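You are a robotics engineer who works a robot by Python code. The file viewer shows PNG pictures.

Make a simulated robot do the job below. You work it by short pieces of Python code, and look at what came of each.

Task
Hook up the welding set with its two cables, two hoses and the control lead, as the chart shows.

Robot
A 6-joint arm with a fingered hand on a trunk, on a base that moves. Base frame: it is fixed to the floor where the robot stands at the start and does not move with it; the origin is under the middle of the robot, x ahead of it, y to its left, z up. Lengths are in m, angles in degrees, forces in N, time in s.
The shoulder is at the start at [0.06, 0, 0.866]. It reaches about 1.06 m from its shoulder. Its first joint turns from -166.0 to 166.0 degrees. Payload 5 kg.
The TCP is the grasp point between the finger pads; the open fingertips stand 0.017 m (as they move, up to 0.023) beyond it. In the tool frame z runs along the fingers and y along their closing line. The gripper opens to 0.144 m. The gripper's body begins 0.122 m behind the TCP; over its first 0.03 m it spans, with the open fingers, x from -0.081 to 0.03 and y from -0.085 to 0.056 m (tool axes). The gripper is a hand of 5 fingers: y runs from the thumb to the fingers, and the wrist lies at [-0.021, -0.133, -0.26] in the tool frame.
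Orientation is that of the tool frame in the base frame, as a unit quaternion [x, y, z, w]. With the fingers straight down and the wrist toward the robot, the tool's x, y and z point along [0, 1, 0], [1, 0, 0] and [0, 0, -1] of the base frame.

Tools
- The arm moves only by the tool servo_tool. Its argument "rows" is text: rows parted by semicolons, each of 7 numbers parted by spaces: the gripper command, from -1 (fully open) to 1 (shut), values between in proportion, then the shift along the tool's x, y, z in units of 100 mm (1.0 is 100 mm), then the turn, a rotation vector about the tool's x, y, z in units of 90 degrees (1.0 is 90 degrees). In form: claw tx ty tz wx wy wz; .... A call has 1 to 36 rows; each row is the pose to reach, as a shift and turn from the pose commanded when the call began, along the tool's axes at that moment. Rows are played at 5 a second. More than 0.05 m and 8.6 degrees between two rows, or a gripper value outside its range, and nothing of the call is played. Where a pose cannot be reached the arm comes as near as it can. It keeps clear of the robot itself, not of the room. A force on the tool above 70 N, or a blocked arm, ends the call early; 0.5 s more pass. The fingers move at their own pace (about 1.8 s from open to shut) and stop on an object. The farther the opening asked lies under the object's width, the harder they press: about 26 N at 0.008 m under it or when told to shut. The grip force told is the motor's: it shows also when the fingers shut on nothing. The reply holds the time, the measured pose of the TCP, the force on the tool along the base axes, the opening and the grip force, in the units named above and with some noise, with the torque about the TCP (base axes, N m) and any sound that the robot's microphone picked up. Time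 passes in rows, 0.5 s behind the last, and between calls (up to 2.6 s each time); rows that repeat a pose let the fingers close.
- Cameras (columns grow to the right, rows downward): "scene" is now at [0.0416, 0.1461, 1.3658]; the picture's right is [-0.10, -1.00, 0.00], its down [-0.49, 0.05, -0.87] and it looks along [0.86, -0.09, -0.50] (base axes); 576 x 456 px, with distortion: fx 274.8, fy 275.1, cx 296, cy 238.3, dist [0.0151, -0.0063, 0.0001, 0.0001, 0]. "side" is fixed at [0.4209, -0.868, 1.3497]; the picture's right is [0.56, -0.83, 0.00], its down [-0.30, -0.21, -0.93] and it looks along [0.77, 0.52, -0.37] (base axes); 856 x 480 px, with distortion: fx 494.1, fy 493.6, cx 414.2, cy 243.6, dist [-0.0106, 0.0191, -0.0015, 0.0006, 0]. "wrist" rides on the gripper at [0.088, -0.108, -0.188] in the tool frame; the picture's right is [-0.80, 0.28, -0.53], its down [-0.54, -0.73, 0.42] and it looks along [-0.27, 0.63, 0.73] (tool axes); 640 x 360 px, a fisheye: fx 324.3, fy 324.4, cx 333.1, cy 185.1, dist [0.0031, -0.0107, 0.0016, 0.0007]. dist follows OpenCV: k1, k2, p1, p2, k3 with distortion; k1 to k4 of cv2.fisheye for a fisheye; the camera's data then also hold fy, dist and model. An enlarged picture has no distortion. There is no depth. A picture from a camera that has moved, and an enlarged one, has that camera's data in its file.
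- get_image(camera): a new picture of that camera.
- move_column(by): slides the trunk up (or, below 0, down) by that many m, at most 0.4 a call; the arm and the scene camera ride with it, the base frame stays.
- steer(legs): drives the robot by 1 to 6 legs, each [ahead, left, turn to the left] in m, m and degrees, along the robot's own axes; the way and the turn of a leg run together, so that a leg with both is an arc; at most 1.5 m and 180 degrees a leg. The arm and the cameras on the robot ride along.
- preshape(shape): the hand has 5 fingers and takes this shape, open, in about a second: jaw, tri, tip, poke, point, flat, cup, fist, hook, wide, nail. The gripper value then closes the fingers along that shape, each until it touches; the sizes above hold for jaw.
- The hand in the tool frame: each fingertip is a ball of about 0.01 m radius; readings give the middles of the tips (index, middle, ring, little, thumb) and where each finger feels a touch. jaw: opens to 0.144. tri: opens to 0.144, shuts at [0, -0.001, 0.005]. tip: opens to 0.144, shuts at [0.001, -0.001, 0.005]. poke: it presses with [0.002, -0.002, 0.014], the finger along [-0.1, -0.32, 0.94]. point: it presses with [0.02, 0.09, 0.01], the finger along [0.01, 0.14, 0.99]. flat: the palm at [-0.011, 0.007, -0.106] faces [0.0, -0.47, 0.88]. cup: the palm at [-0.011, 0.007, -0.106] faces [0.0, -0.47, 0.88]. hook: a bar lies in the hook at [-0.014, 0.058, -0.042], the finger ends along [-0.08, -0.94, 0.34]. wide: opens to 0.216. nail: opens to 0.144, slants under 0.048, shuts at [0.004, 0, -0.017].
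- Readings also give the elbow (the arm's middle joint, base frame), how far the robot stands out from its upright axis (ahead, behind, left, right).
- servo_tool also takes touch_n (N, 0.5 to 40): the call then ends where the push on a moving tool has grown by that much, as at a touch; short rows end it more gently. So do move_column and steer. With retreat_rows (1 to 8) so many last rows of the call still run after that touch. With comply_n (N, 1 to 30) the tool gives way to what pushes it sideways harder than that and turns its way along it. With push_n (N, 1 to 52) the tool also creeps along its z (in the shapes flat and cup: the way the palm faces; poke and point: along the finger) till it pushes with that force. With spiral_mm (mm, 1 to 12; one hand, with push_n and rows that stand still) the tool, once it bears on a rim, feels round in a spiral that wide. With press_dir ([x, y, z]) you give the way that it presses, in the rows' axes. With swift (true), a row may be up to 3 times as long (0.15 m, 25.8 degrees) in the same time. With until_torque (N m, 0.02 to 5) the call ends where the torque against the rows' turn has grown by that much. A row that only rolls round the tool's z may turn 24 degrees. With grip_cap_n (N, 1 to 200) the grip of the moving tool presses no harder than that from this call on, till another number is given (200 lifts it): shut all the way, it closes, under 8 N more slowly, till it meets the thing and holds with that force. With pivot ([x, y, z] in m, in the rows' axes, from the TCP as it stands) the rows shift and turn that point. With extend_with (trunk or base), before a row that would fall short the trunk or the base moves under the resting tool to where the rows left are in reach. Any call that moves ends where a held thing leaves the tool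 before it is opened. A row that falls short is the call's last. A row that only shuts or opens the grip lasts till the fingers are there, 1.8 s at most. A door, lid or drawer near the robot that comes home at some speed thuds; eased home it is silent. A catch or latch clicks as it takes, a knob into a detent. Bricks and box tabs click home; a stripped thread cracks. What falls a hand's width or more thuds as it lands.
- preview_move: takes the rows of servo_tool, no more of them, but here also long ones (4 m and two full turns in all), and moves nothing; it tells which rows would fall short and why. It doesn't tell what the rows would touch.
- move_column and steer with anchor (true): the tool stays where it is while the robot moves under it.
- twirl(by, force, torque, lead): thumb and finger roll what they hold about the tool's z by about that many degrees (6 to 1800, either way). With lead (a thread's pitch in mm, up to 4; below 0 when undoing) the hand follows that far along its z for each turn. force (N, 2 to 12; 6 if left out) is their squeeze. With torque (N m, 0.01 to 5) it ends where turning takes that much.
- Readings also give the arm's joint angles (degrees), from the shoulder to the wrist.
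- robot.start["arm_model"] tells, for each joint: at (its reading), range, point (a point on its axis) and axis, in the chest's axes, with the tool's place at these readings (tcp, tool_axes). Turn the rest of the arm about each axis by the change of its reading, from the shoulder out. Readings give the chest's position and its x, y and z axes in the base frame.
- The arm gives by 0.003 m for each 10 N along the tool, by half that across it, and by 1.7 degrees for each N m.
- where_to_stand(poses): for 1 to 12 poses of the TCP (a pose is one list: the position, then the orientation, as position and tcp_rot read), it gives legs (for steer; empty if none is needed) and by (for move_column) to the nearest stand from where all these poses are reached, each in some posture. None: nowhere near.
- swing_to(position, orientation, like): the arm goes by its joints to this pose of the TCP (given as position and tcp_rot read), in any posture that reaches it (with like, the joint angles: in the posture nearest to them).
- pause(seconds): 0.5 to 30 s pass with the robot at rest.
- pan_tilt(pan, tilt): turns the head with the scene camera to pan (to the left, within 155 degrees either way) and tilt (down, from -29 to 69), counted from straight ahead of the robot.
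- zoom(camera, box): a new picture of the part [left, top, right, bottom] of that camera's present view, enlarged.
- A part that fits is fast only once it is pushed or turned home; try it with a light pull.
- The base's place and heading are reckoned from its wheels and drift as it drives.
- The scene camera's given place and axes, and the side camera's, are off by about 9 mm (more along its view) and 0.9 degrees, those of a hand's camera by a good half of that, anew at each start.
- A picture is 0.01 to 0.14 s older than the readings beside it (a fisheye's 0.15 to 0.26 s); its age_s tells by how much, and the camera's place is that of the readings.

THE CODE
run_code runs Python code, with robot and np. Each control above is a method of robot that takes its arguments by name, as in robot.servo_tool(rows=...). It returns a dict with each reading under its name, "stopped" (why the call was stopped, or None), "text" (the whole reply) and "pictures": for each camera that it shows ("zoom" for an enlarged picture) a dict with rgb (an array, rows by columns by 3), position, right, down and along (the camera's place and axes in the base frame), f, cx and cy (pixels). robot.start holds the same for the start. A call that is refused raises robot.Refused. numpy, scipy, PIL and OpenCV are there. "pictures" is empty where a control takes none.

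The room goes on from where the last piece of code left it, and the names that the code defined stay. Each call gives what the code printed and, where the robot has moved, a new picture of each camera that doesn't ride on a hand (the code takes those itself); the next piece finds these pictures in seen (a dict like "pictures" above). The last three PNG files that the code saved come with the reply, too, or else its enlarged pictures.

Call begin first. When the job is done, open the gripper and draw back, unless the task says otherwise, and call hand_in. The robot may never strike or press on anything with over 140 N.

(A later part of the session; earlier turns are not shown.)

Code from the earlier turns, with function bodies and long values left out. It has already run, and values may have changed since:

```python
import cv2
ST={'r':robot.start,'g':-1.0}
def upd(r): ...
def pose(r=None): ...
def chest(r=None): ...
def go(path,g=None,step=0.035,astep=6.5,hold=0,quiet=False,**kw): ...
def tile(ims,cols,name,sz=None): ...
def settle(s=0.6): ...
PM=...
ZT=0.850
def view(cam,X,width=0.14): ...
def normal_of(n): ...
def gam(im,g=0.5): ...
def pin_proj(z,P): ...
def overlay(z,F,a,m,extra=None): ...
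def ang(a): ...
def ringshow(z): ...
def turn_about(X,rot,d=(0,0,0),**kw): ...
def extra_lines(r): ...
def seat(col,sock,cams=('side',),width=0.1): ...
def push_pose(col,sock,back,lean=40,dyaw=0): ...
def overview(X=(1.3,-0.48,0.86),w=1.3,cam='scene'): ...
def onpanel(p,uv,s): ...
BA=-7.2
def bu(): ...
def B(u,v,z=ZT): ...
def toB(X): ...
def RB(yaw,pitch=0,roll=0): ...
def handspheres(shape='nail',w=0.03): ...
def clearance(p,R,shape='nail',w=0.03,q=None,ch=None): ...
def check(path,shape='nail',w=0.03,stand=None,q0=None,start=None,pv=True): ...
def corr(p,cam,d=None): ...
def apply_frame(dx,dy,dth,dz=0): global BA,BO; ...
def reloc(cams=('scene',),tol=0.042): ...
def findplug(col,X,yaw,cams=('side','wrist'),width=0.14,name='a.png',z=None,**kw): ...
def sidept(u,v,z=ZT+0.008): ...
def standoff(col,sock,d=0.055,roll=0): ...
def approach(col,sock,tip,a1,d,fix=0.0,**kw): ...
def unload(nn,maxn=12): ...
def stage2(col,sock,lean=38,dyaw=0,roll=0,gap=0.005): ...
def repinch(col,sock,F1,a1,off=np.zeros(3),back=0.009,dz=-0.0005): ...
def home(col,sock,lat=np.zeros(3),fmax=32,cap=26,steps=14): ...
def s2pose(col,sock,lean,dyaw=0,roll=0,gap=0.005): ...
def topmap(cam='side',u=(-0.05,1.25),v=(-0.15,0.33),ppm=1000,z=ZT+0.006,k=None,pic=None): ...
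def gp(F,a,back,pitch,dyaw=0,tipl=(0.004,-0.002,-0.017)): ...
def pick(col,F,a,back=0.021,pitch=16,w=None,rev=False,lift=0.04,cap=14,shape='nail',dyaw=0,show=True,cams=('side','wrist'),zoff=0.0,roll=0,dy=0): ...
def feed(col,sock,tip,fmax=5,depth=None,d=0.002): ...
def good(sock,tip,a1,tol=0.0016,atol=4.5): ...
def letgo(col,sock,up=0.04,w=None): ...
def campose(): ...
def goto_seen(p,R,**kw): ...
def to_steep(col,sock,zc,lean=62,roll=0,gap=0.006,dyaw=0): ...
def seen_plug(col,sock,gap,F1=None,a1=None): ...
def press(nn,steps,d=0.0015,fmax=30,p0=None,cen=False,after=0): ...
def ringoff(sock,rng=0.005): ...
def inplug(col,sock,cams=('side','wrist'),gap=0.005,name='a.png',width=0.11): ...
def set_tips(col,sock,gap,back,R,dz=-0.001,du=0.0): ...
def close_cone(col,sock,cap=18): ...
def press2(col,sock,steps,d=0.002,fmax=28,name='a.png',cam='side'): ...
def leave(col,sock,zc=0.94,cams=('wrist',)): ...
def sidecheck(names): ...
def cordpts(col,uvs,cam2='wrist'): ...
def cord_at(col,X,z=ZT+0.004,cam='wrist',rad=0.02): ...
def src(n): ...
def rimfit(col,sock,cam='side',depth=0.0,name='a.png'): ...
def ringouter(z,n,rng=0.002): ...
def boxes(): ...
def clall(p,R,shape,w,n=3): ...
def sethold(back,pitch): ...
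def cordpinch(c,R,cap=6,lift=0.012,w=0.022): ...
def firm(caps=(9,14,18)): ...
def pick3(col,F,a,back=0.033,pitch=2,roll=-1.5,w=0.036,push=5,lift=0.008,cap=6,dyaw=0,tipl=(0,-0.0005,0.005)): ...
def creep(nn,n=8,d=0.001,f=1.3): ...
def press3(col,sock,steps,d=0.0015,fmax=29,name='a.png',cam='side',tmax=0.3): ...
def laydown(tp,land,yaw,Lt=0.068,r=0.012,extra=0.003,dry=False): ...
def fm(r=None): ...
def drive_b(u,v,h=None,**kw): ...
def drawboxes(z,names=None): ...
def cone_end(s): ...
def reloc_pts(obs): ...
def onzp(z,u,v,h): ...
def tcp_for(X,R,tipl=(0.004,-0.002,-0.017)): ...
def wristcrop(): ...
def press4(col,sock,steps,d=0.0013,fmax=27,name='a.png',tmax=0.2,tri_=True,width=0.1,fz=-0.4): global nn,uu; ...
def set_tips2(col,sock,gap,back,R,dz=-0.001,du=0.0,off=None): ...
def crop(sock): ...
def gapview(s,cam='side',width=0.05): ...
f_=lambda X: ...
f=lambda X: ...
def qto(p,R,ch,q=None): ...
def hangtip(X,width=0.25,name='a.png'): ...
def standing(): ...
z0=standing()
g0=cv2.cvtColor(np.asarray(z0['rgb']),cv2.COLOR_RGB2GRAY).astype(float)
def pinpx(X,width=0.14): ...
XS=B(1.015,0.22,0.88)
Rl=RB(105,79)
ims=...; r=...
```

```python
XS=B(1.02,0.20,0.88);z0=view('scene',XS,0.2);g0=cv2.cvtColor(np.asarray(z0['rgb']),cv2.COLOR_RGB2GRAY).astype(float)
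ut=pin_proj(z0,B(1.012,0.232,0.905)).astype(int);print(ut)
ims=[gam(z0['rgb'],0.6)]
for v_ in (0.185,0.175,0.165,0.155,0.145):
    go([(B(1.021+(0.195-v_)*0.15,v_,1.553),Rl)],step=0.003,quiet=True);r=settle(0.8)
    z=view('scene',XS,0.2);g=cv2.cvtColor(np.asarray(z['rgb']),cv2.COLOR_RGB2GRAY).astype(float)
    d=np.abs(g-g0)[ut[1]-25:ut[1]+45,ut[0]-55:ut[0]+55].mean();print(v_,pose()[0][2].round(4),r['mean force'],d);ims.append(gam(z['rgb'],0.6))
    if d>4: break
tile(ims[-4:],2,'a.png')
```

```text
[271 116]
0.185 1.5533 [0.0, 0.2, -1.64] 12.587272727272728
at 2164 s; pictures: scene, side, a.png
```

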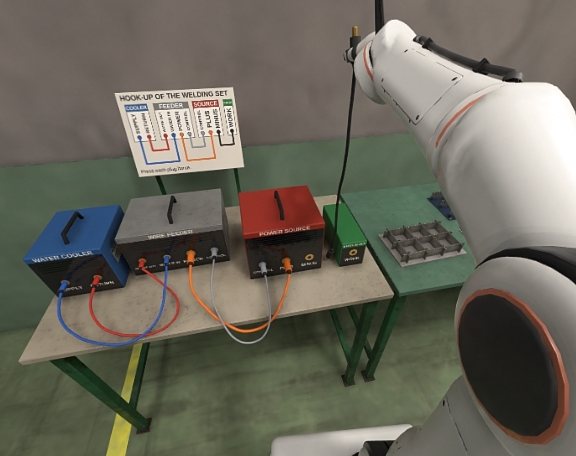

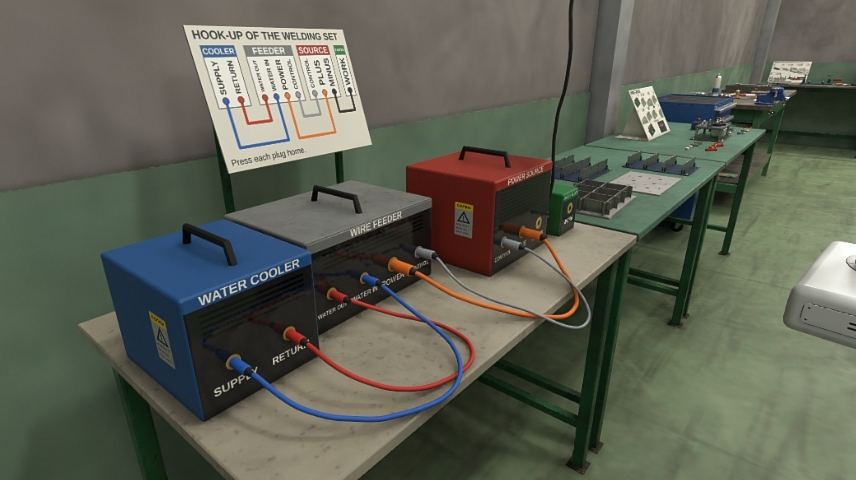

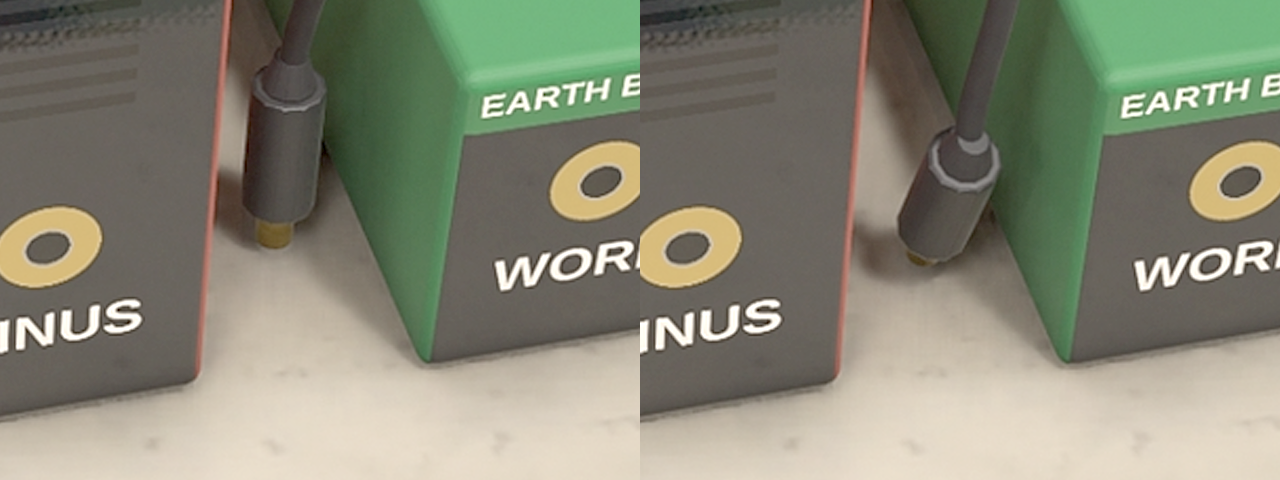

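```python
ims=[]
for wps in ([(B(1.026,0.168,1.543),Rl),(B(1.029,0.153,1.526),Rl)],[(B(1.031,0.143,1.507),Rl),(B(1.033,0.138,1.485),RB(104,77))],[(B(1.04,0.11,1.44),RB(100,62))],[(B(1.035,0.09,1.36),RB(97,42))]):
    r=go(wps,step=0.005,astep=1.5,touch_n=7,quiet=True);r2=settle(0.6);print(r['stopped'],r2['mean force'])
    ims.append(gam(view('scene',B(1.03,0.13,0.9),0.33)['rgb'],0.65))
tile(ims,2,'a.png')
```

```text
None [-0.16, -0.25, -2.13]
None [-0.15, -0.51, -0.99]
None [0.14, 0.16, -1.19]
None [-0.2, 0.16, -0.77]
at 2178 s; pictures: scene, side, a.png
```

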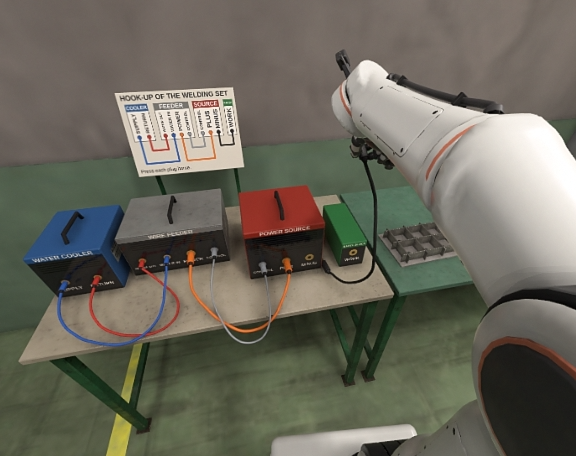

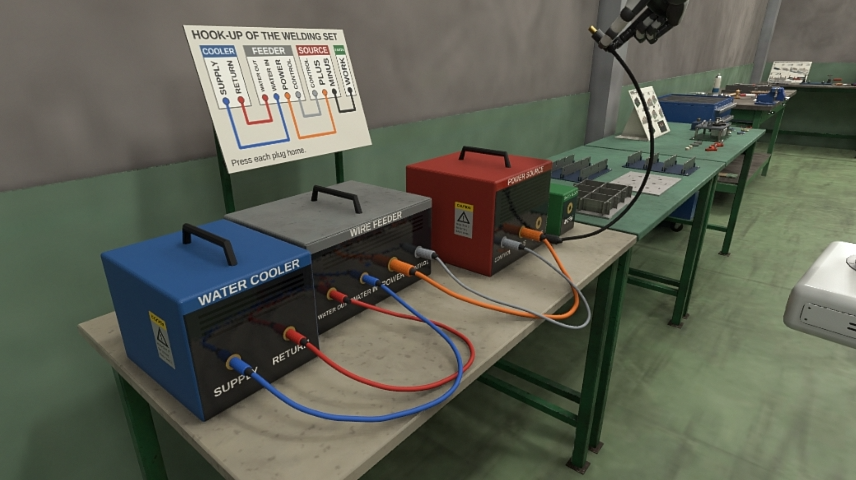

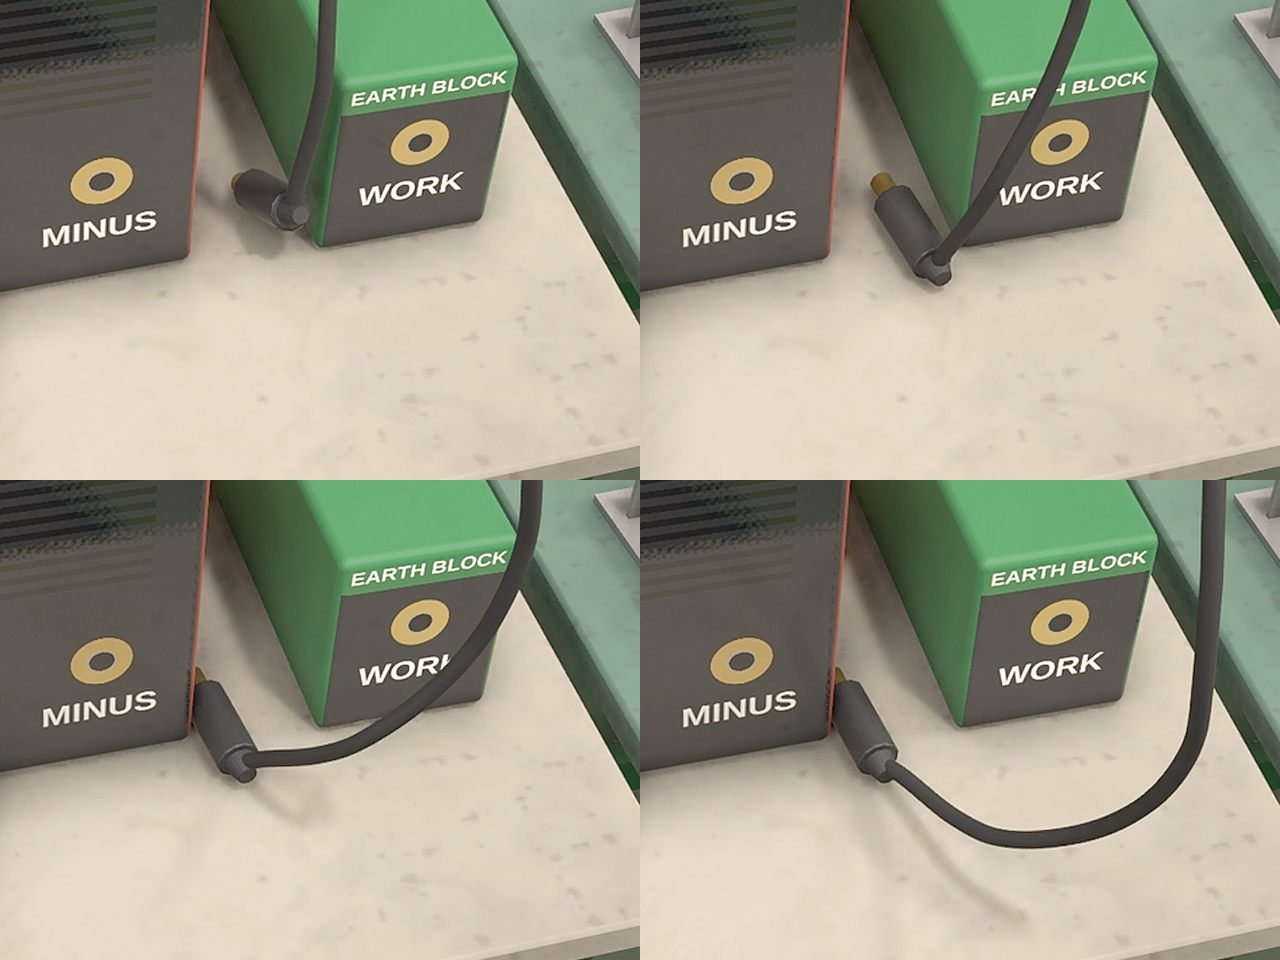

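```python
col,sock='black','MINUS';nn=normal_of(sock);uu=np.cross(nn,[0,0,1.])
path=[(B(0.99,0.05,1.30),RB(92,28)),(B(0.94,0.04,1.24),RB(90,14,8))]
check(path,'tri',0.024)
r=go(path,step=0.008,astep=2,touch_n=7,quiet=True);r2=settle(0.6);print(r['stopped'],r2['mean force'],r2['grip_width'])
ims=[gam(view('scene',B(1.03,0.05,0.92),0.5)['rgb'],0.65),gam(view('side',B(1.0,0.02,0.95),0.5)['rgb'],0.65)]
tile(ims,2,'a.png')
b=chest();st=(b[0][0],b[0][1],np.degrees(np.arctan2(b[1][1,0],b[1][0,0])),0.94)
for roll in (0,10,20,30):
    print(roll);check([standoff(col,sock,0.05,roll),standoff(col,sock,-0.013,roll)],'tri',0.024,stand=st)
    print(clall(*standoff(col,sock,-0.013,roll),'tri',0.024,n=4))
```

```text
[0.99 0.05 1.3 ] [ -9.  -5. 103. -64.  74.  93.] min|j6| 60 maxj4 103 (0.238, 'thumb', 'source') 
[0.94 0.04 1.24] [-11.   3.  96. -57.  86.  81.] min|j6| 78 maxj4 100 (0.187, 'index', 'source') 
every row is in reach
None [-0.1, -0.1, -0.95] 0.0171
0
[0.924 0.073 0.929] [-16.  21.  84. -68. 101.  80.] min|j6| 101 maxj4 84 (0.023, 'camera', 'source') 
[0.924 0.136 0.929] [-15.  32.  68. -70. 106.  73.] min|j6| 102 maxj4 79 (-0.016, 'camera', 'source handle') 
[(-16, 'camera', 'source handle'), (8, 'thumb base', 'source'), (32, 'thumb', 'plug PLUS'), (41, 'thumb', 'cord PLUS')]
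10
[0.925 0.073 0.929] [-11.  20.  83. -57.  97.  75.] min|j6| 97 maxj4 83 (0.039, 'camera', 'source') 
[0.925 0.136 0.929] [-11.  31.  67. -59. 103.  69.] min|j6| 99 maxj4 78 (-0.002, 'camera', 'source handle') 
[(-2, 'camera', 'source handle'), (8, 'thumb base', 'source'), (39, 'thumb', 'plug PLUS'), (48, 'thumb', 'cord PLUS')]
20
[0.926 0.073 0.929] [ -6.  19.  82. -46.  95.  68.] min|j6| 95 maxj4 82 (0.048, 'camera', 'source') 
[0.926 0.136 0.929] [ -6.  31.  66. -49. 101.  64.] min|j6| 97 maxj4 77 (0.008, 'thumb base', 'source') 
[(8, 'thumb base', 'source'), (30, 'camera', 'source handle'), (45, 'thumb', 'plug PLUS'), (49, 'index', 'earth')]
30
[0.927 0.073 0.929] [ -1.  20.  81. -36.  94.  61.] min|j6| 94 maxj4 81 (0.05, 'camera', 'source') 
[0.926 0.136 0.929] [ -1.  31.  64. -38. 101.  58.] min|j6| 96 maxj4 76 (0.008, 'thumb base', 'source') 
[(8, 'thumb base', 'source'), (31, 'knuckle', 'earth'), (47, 'thumb', 'plug PLUS'), (54, 'index', 'table')]
at 2187 s; pictures: scene, side, a.png
```

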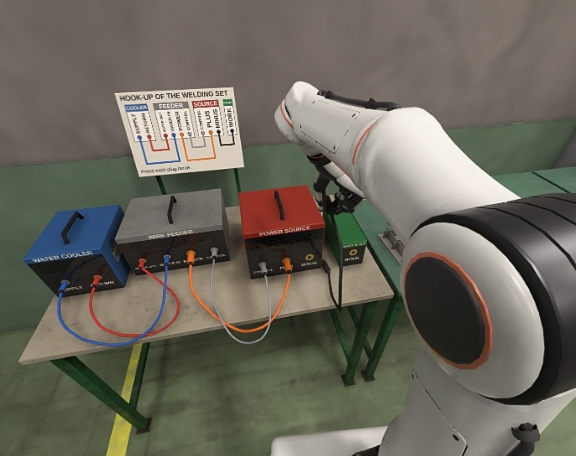

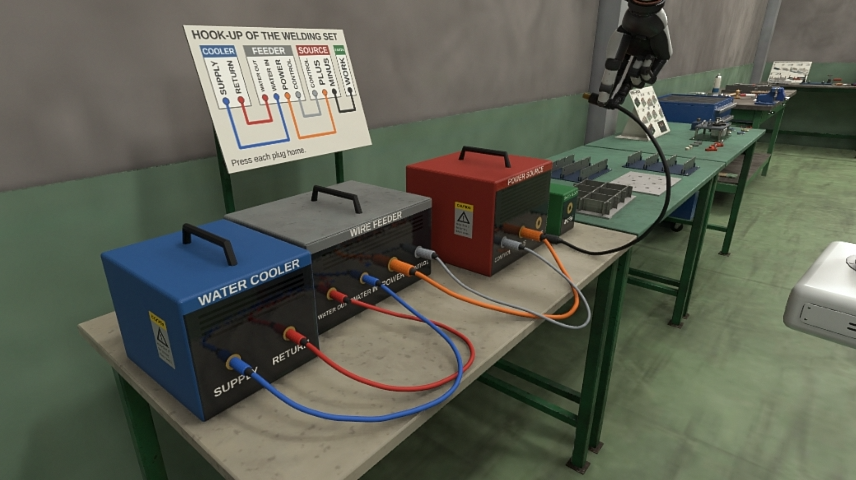

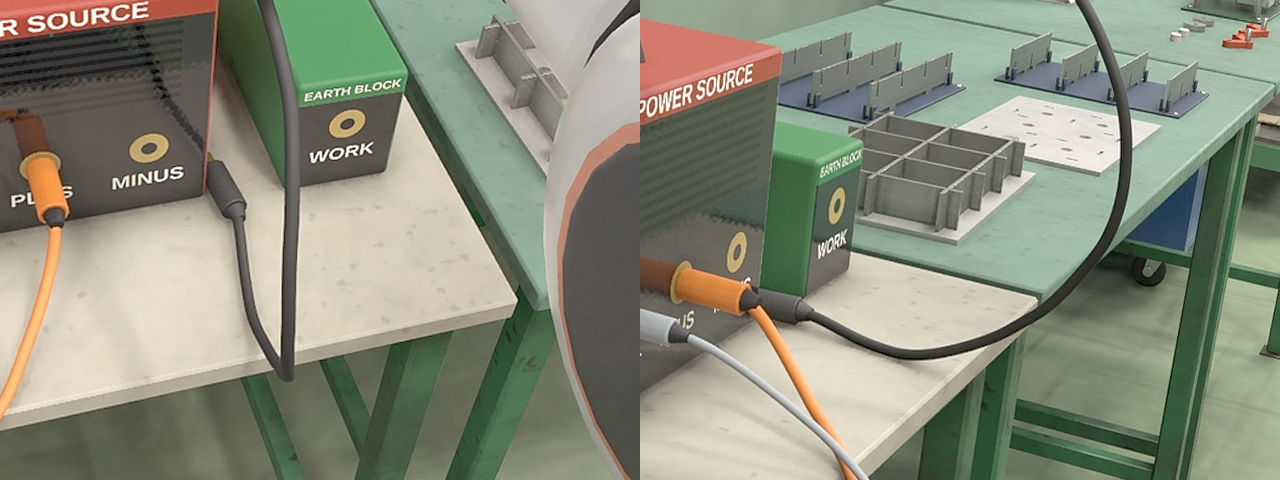

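```python
Ff,af=findplug('black',B(0.99,0.175,ZT),100,cams=('scene',),width=0.14,dp=0.007,da=9)
for tgt,Rr in (((1.26,-0.19,1.33),RB(70,55)),((1.26,-0.19,1.33),RB(45,55)),((1.3,-0.15,1.33),RB(60,60))):
    check([(B(1.15,-0.03,1.33),RB(80,45)),(B(*tgt),Rr)],'tri',0.024)
```

```text
black [0.987  0.1941 0.8633] yaw 97.0 pitch 0.8 (array([0.28]), array([], dtype=float64))
[ 1.15 -0.03  1.33] [ 12. -20. 119. -62.  51. 109.] min|j6| 51 maxj4 119 (0.203, 'index', 'source') 
[ 1.26 -0.19  1.33] [ 42. -36. 135. -41.  26. 100.] min|j6| 26 maxj4 135 (0.363, 'thumb', 'source') 
would fall short: row 8, 9 (row 8: the arm would meet the robot's body; short by 0.019 m and 1.0 degrees; the last pose is in reach with the trunk moved by -0.3 m; with extend_with the robot looks for a place from which the rows are in reach)
[ 1.15 -0.03  1.33] [ 12. -20. 119. -62.  51. 109.] min|j6| 51 maxj4 119 (0.203, 'index', 'source') 
[ 1.26 -0.19  1.33] [ 19. -26. 129. -85.  70. 137.] min|j6| 53 maxj4 129 (0.362, 'thumb', 'source') 
every row is in reach
[ 1.15 -0.03  1.33] [ 12. -20. 119. -62.  51. 109.] min|j6| 51 maxj4 119 (0.203, 'index', 'source') 
[ 1.3  -0.15  1.33] [ 33. -25. 131. -79.  36. 143.] min|j6| 36 maxj4 131 (0.362, 'thumb', 'source') 
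every row is in reach
at 2187 s; pictures: scene, side, a.png
```

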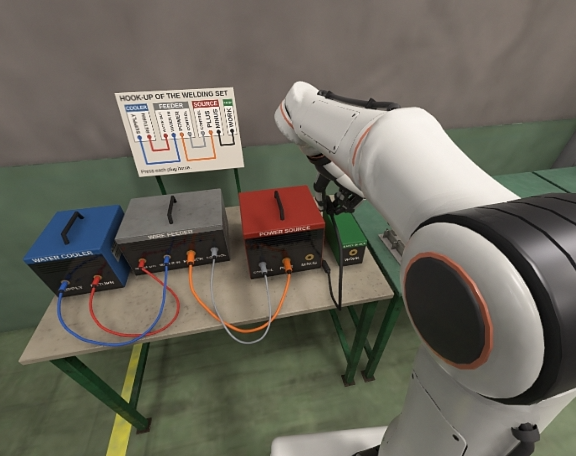

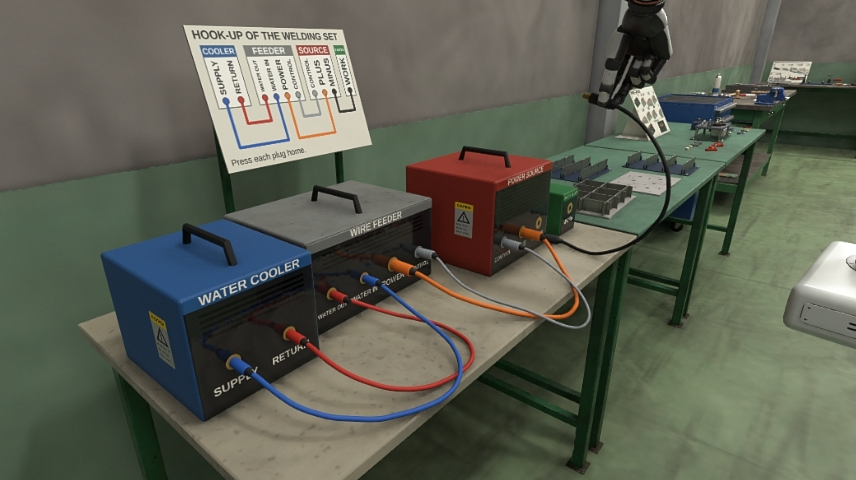

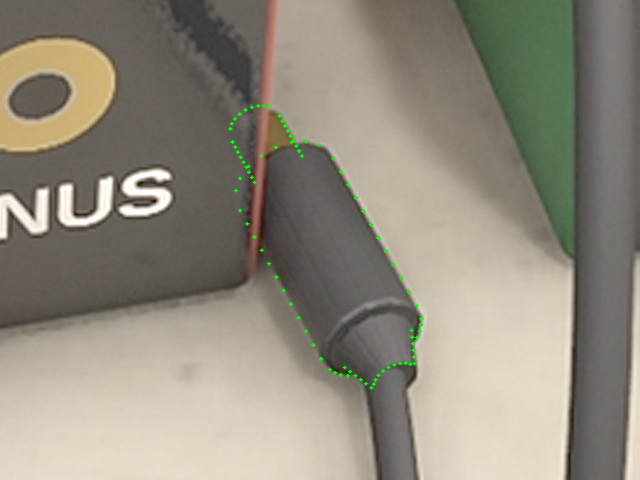

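```python
Rp=RB(62,62)
r=go([(B(1.05,0.0,1.30),RB(85,35)),(B(1.15,-0.03,1.33),RB(75,55)),(B(1.21,-0.08,1.33),Rp)],step=0.008,astep=2,touch_n=7,quiet=True);print(r['stopped'])
ims=[];Fp,ap=Ff,af
for k in range(7):
    if k: r=go((B(1.21+0.016*k,-0.08-0.016*k,1.33),Rp),step=0.004,touch_n=7,quiet=True)
    r2=settle(0.6)
    Fp,ap=findplug('black',Fp-ap*0.03,np.degrees(np.arctan2(ap[1],ap[0]))-BA,cams=('scene',),width=0.16,dp=0.009,da=9,name=None)
    z=view('scene',B(1.04,0.1,0.87),0.3);ims.append(overlay(z,Fp,ap,PM['cable']));print(k,r['stopped'],r2['mean force'])
    if r['stopped'] or toB(Fp)[1]<0.15: break
tile(ims[-4:],2,'a.png')
```

```text
None
black [0.9868 0.194  0.8637] yaw 97.2 pitch 1.2 (array([0.29]), array([], dtype=float64))
0 None [0.57, -0.11, -0.88]
black [0.9869 0.1938 0.8637] yaw 97.1 pitch 1.0 (array([0.28]), array([], dtype=float64))
1 None [-0.06, -0.05, -1.27]
black [0.987  0.1944 0.8634] yaw 97.1 pitch 1.1 (array([0.27]), array([], dtype=float64))
2 None [0.09, 0.24, -0.79]
black [0.9883 0.1878 0.8632] yaw 105.7 pitch 1.1 (array([0.3]), array([], dtype=float64))
3 None [-0.27, 0.34, -1.21]
black [1.0003 0.1828 0.8638] yaw 102.1 pitch 1.6 (array([0.06]), array([], dtype=float64))
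4 None [-0.5, -0.03, -1.64]
OFF TARGET [-0.0168  0.0207 -0.003 ]
black [1.0253 0.1953 0.8626] yaw 101.1 pitch -0.4 (array([0.36]), array([], dtype=float64))
5 None [-0.24, 0.27, -1.56]
OFF TARGET [-0.0315  0.0378 -0.003 ]
black [1.025  0.1948 0.8633] yaw 100.9 pitch -0.9 (array([0.36]), array([], dtype=float64))
6 None [-0.17, 0.12, -1.55]
at 2213 s; pictures: scene, side, a.png
```

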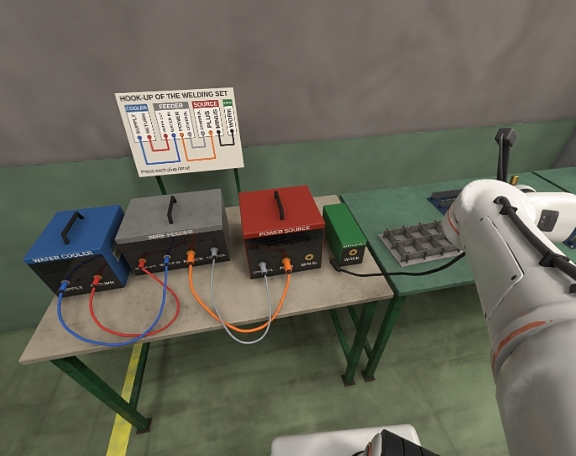

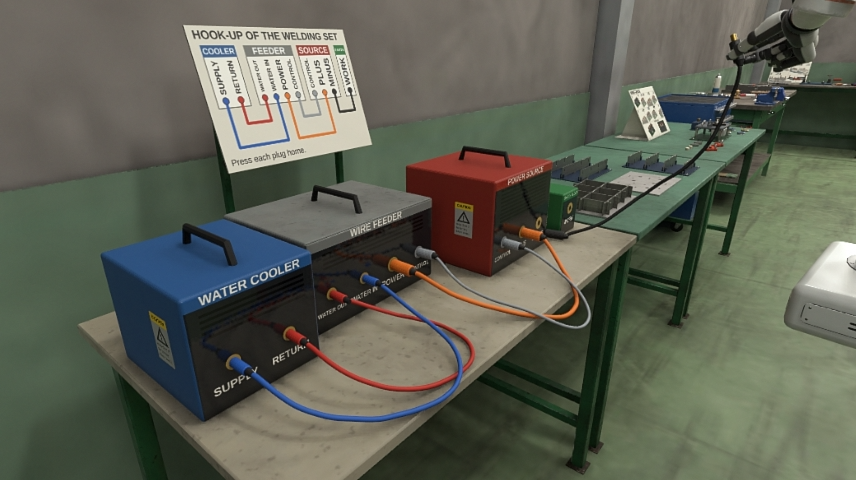

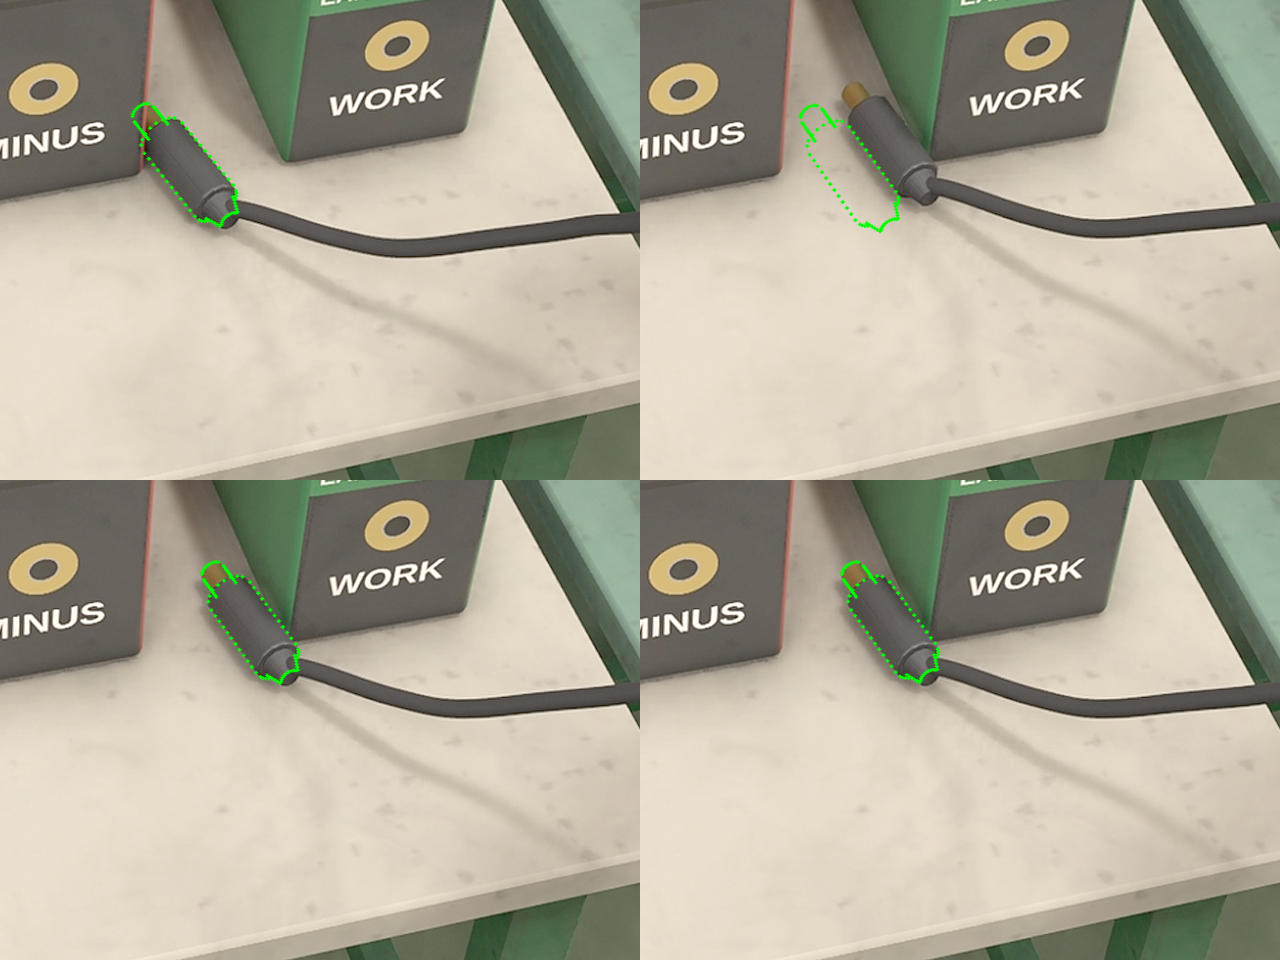

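```python
ST['cmd']=pose()
r=go((B(1.16,0.0,1.33),RB(75,55)),step=0.008,astep=2,touch_n=7,quiet=True);print(r['stopped'])
r=drive_b(0.86,-0.76,touch_n=8);print(r['stopped'])
upd(robot.pan_tilt(pan=-8,tilt=38));settle(1)
reloc(('scene',))
Fp,ap=findplug('black',B(1.03,0.17,ZT),101,cams=('scene',),width=0.16,dp=0.009,da=9)
check([(B(1.16,-0.18,1.33),RB(75,60)),(B(1.20,-0.29,1.33),RB(70,62))],'tri',0.024)
```

```text
None
[1.4865, -1.3248, 79.1] None
at [ 0.859 -0.766] 83.7 hand [ 1.142 -0.188  1.33 ]
None
scene r ['MINUS', 'WORK']
reloc [-3.4 -5.1] 0.44 res 0.12 2
black [1.0314 0.16   0.8631] yaw 99.4 pitch -0.3 (array([0.35]), array([], dtype=float64))
[ 1.16 -0.18  1.33] [ 12. -15. 123. -85.  41. 148.] min|j6| 41 maxj4 123 (0.446, 'thumb', 'source') 
[ 1.2  -0.29  1.33] [ 23. -29. 135. -81.  34. 146.] min|j6| 34 maxj4 135 (0.471, 'thumb', 'source') 
every row is in reach
at 2227 s; pictures: scene, side, a.png
```

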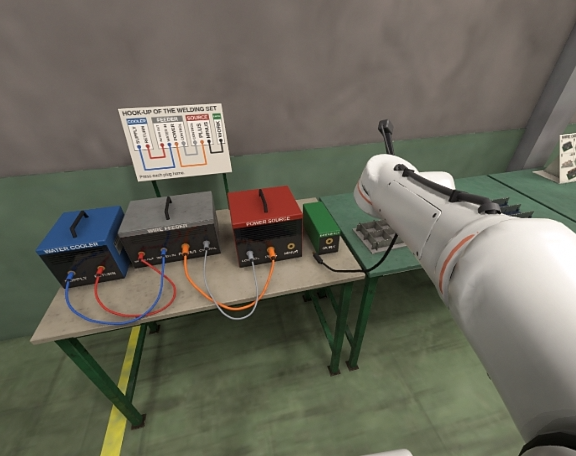

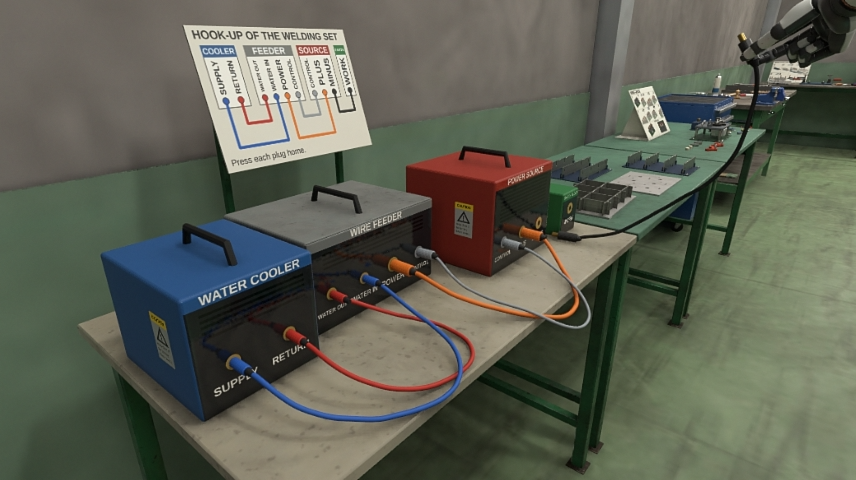

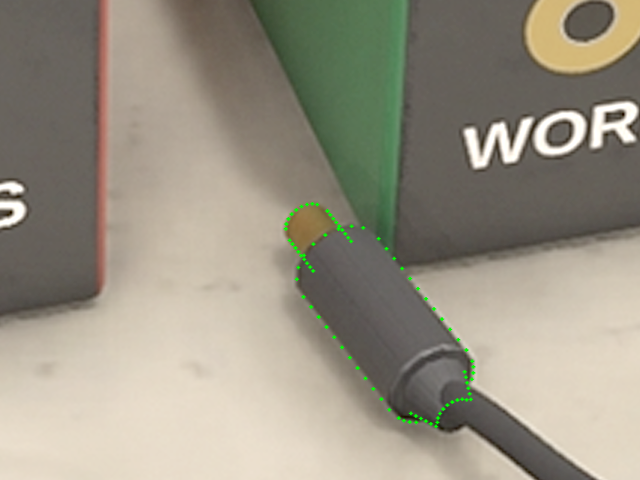

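```python
p0=toB(pose()[0]);ims=[]
for k in range(1,8):
    r=go((B(p0[0]+0.009*k,p0[1]-0.010*k,1.33),RB(73,58)),step=0.003,astep=1,touch_n=7,quiet=True);r2=settle(0.6)
    Fp,ap=findplug('black',Fp-ap*0.03,np.degrees(np.arctan2(ap[1],ap[0]))-BA,cams=('scene',),width=0.16,dp=0.011,da=9,name=None)
    z=view('scene',B(1.06,0.1,0.87),0.3);ims.append(overlay(z,Fp,ap,PM['cable']));print(k,r['stopped'],r2['mean force'])
    if r['stopped'] or toB(Fp)[1]<0.126: break
tile(ims[-4:],2,'a.png')
```

```text
black [1.0315 0.1599 0.8631] yaw 99.4 pitch -0.4 (array([0.35]), array([], dtype=float64))
1 None [0.23, 0.19, -1.04]
black [1.0357 0.1602 0.8625] yaw 99.7 pitch -0.2 (array([0.36]), array([], dtype=float64))
2 None [-0.29, 0.07, -1.18]
black [1.042  0.1402 0.8628] yaw 101.5 pitch -0.4 (array([0.32]), array([], dtype=float64))
3 None [-0.03, 0.05, -1.3]
black [1.0465 0.142  0.863 ] yaw 101.6 pitch 1.0 (array([0.3]), array([], dtype=float64))
4 None [-0.35, 0.0, -1.49]
black [1.0615 0.1208 0.8637] yaw 101.8 pitch -0.9 (array([0.41]), array([], dtype=float64))
5 None [0.13, 0.09, -1.2]
at 2240 s; pictures: scene, side, a.png
```

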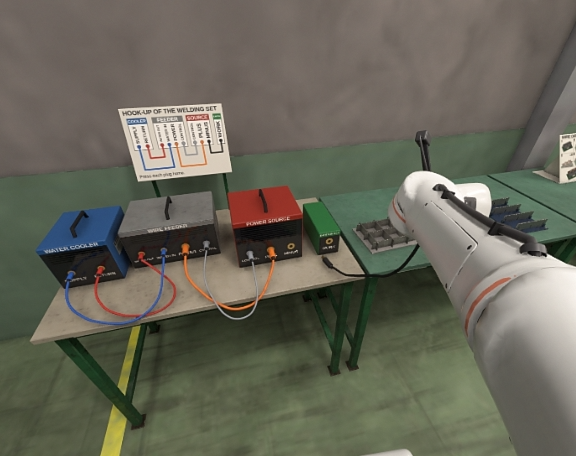

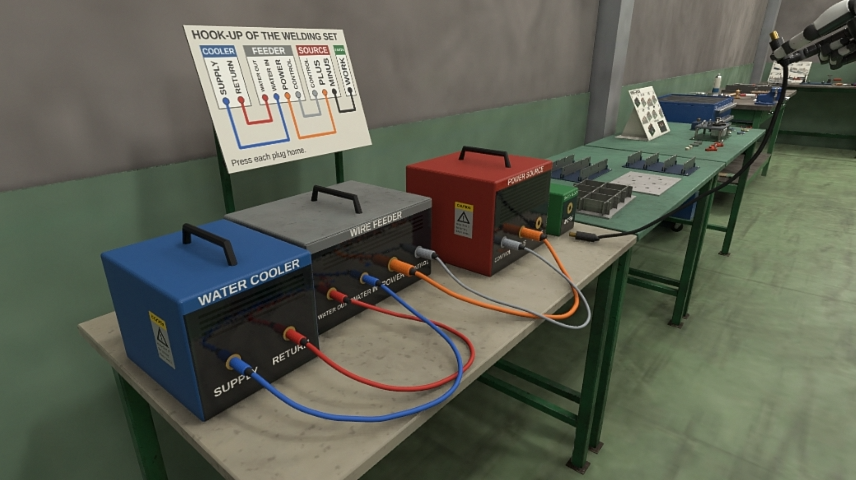

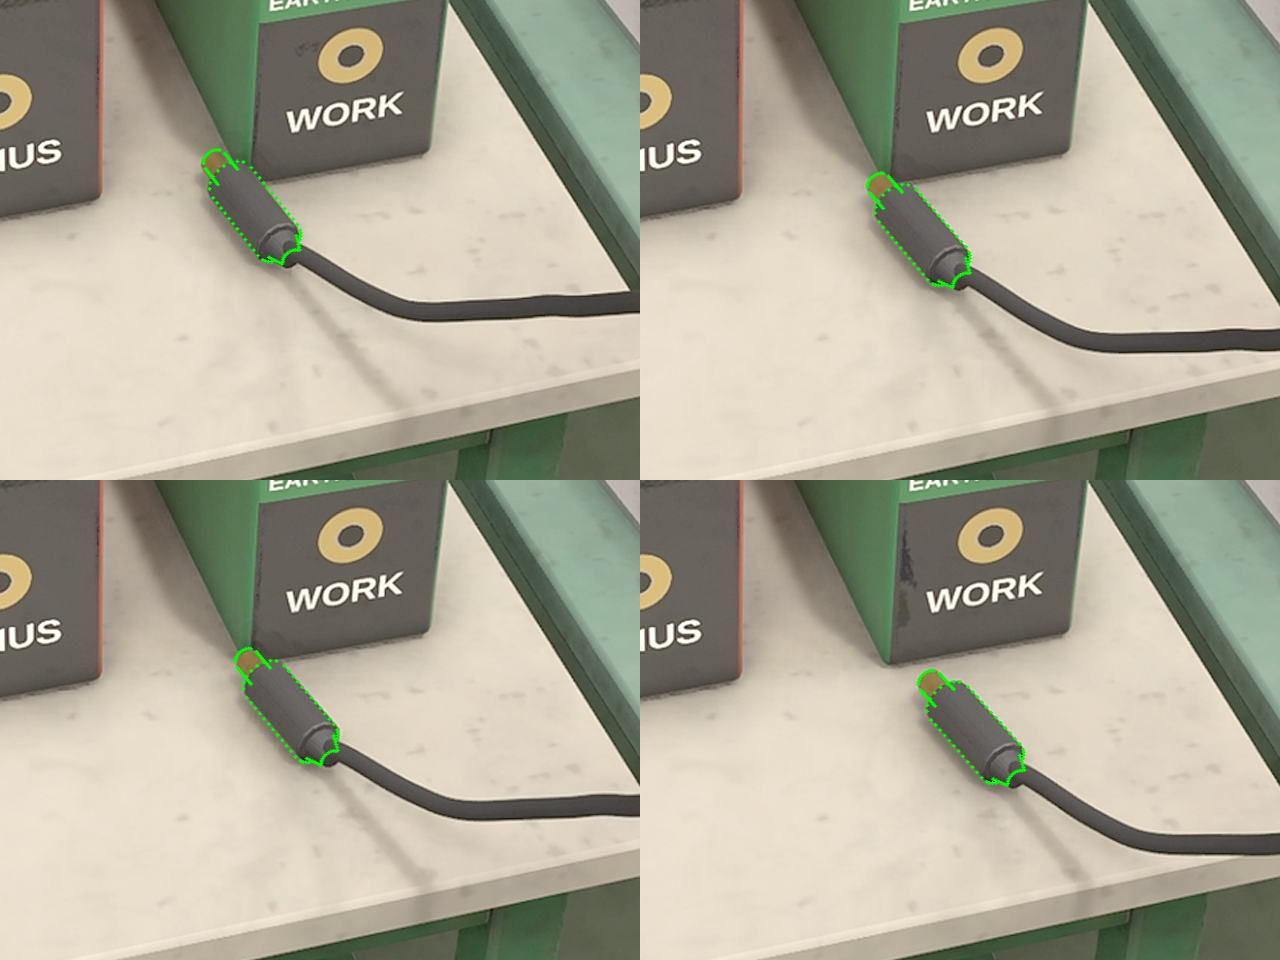

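```python
r=drive_b(0.85,-0.585,touch_n=8);print(r['stopped'])
upd(robot.pan_tilt(pan=-8,tilt=42));settle(1)
reloc(('scene',))
def track(width=0.4,dp=0.012):
    global Fp,ap
    Fp,ap=findplug('black',Fp-ap*0.025,np.degrees(np.arctan2(ap[1],ap[0]))-BA,cams=('scene',),width=0.18,dp=dp,da=9,name=None)
    return overlay(view('scene',B(1.03,0.05,0.88),width),Fp,ap,PM['cable'])
ims=[track()]
path=[(B(1.12,-0.01,1.32),RB(82,42)),(B(1.05,0.03,1.28),RB(88,24)),(B(0.98,0.04,1.24),RB(90,12,12))]
check(path,'tri',0.024)
for wp in path:
    r=go(wp,step=0.007,astep=2,touch_n=7,quiet=True);settle(0.6);print(r['stopped']);ims.append(track())
tile(ims,2,'a.png')
```

```text
[1.4948, -1.1454, 79.5] None
at [ 0.85  -0.583] 83.6 hand [ 1.179 -0.055  1.331]
None
scene r ['MINUS', 'WORK']
reloc [-0.9  0.8] 0.11 res 0.09 2
black [1.0478 0.1577 0.8638] yaw 92.8 pitch 2.0 (array([0.1]), array([], dtype=float64))
[ 1.12 -0.01  1.32] [ 11. -15. 114. -60.  52. 106.] min|j6| 43 maxj4 123 (0.312, 'thumb', 'source') 
[1.05 0.03 1.28] [  1.  -2. 101. -60.  72.  87.] min|j6| 57 maxj4 111 (0.238, 'thumb', 'source') 
[0.98 0.04 1.24] [ -1.   6.  92. -49.  83.  69.] min|j6| 75 maxj4 98 (0.188, 'index', 'source') 
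every row is in reach
None
black [1.0476 0.1649 0.8636] yaw 91.1 pitch 2.0 (array([0.11]), array([], dtype=float64))
None
black [1.0476 0.1712 0.8636] yaw 90.4 pitch 1.5 (array([0.11]), array([], dtype=float64))
None
black [1.0475 0.1709 0.8635] yaw 89.6 pitch 1.8 (array([0.11]), array([], dtype=float64))
at 2262 s; pictures: scene, side, a.png
```

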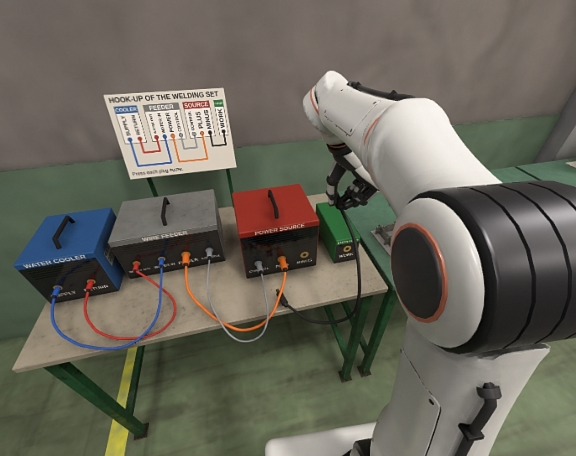

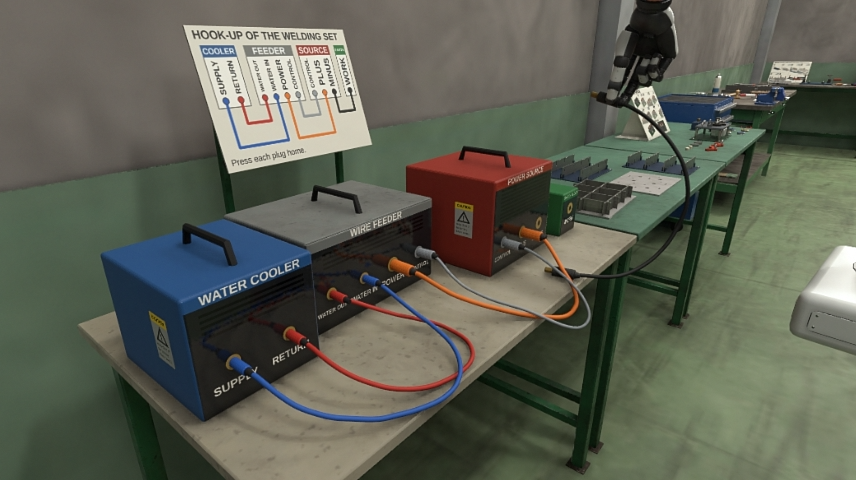

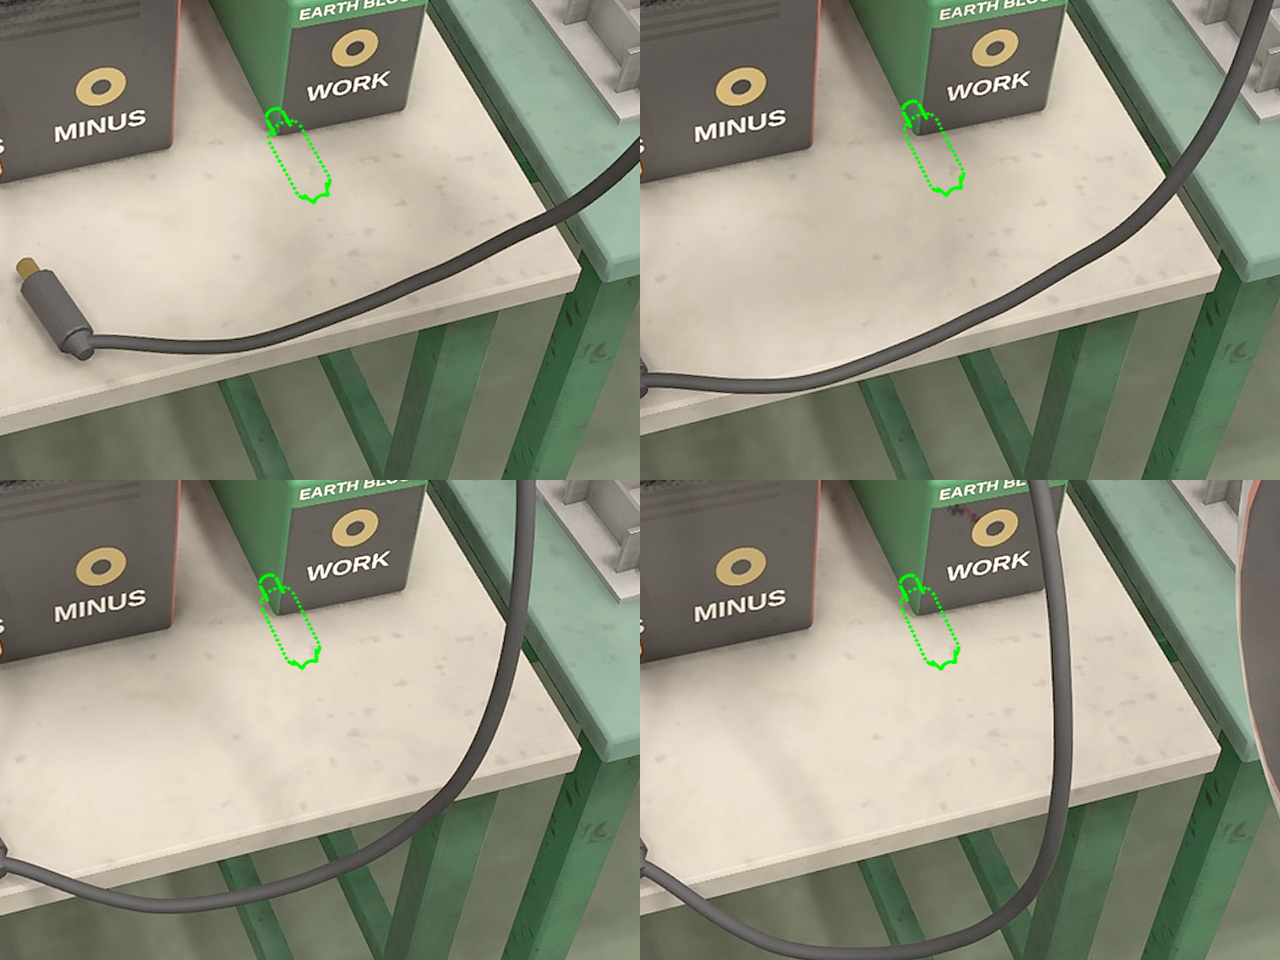

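```python
ims=[gam(view('scene',B(0.88,0.05,0.88),0.4)['rgb'],0.65)]
path=[(B(1.03,0.07,1.33),RB(92,35,5)),(B(1.04,0.10,1.42),RB(98,58)),(B(1.01,0.10,1.50),RB(102,72)),(B(1.0,0.10,1.60),RB(105,79))]
check(path,'tri',0.024)
for wp in path:
    r=go(wp,step=0.006,astep=2,touch_n=7,quiet=True);r2=settle(0.6);print(r['stopped'],r2['mean force']);ims.append(gam(view('scene',B(0.95,0.07,0.88),0.45)['rgb'],0.65))
    if r['stopped']: break
tile(ims,3,'a.png')
```

```text
[1.03 0.07 1.33] [  3.  -5.  99. -49.  59.  86.] min|j6| 59 maxj4 99 (0.205, 'index', 'source') 
[1.04 0.1  1.42] [  6. -11. 105. -51.  33. 108.] min|j6| 33 maxj4 105 (0.279, 'thumb', 'source') 
[1.01 0.1  1.5 ] [  6. -15. 106. -51.  22. 121.] min|j6| 22 maxj4 106 (0.364, 'thumb', 'source') 
[1.  0.1 1.6] [  7. -15.  96. -33.  22. 105.] min|j6| 22 maxj4 104 (0.428, 'curled', 'source') 
every row is in reach
None [-0.18, -0.4, -1.09]
None [-0.34, -0.21, -0.89]
None [-0.03, 0.18, -1.02]
None [-0.06, 0.03, -1.97]
at 2282 s; pictures: scene, side, a.png
```

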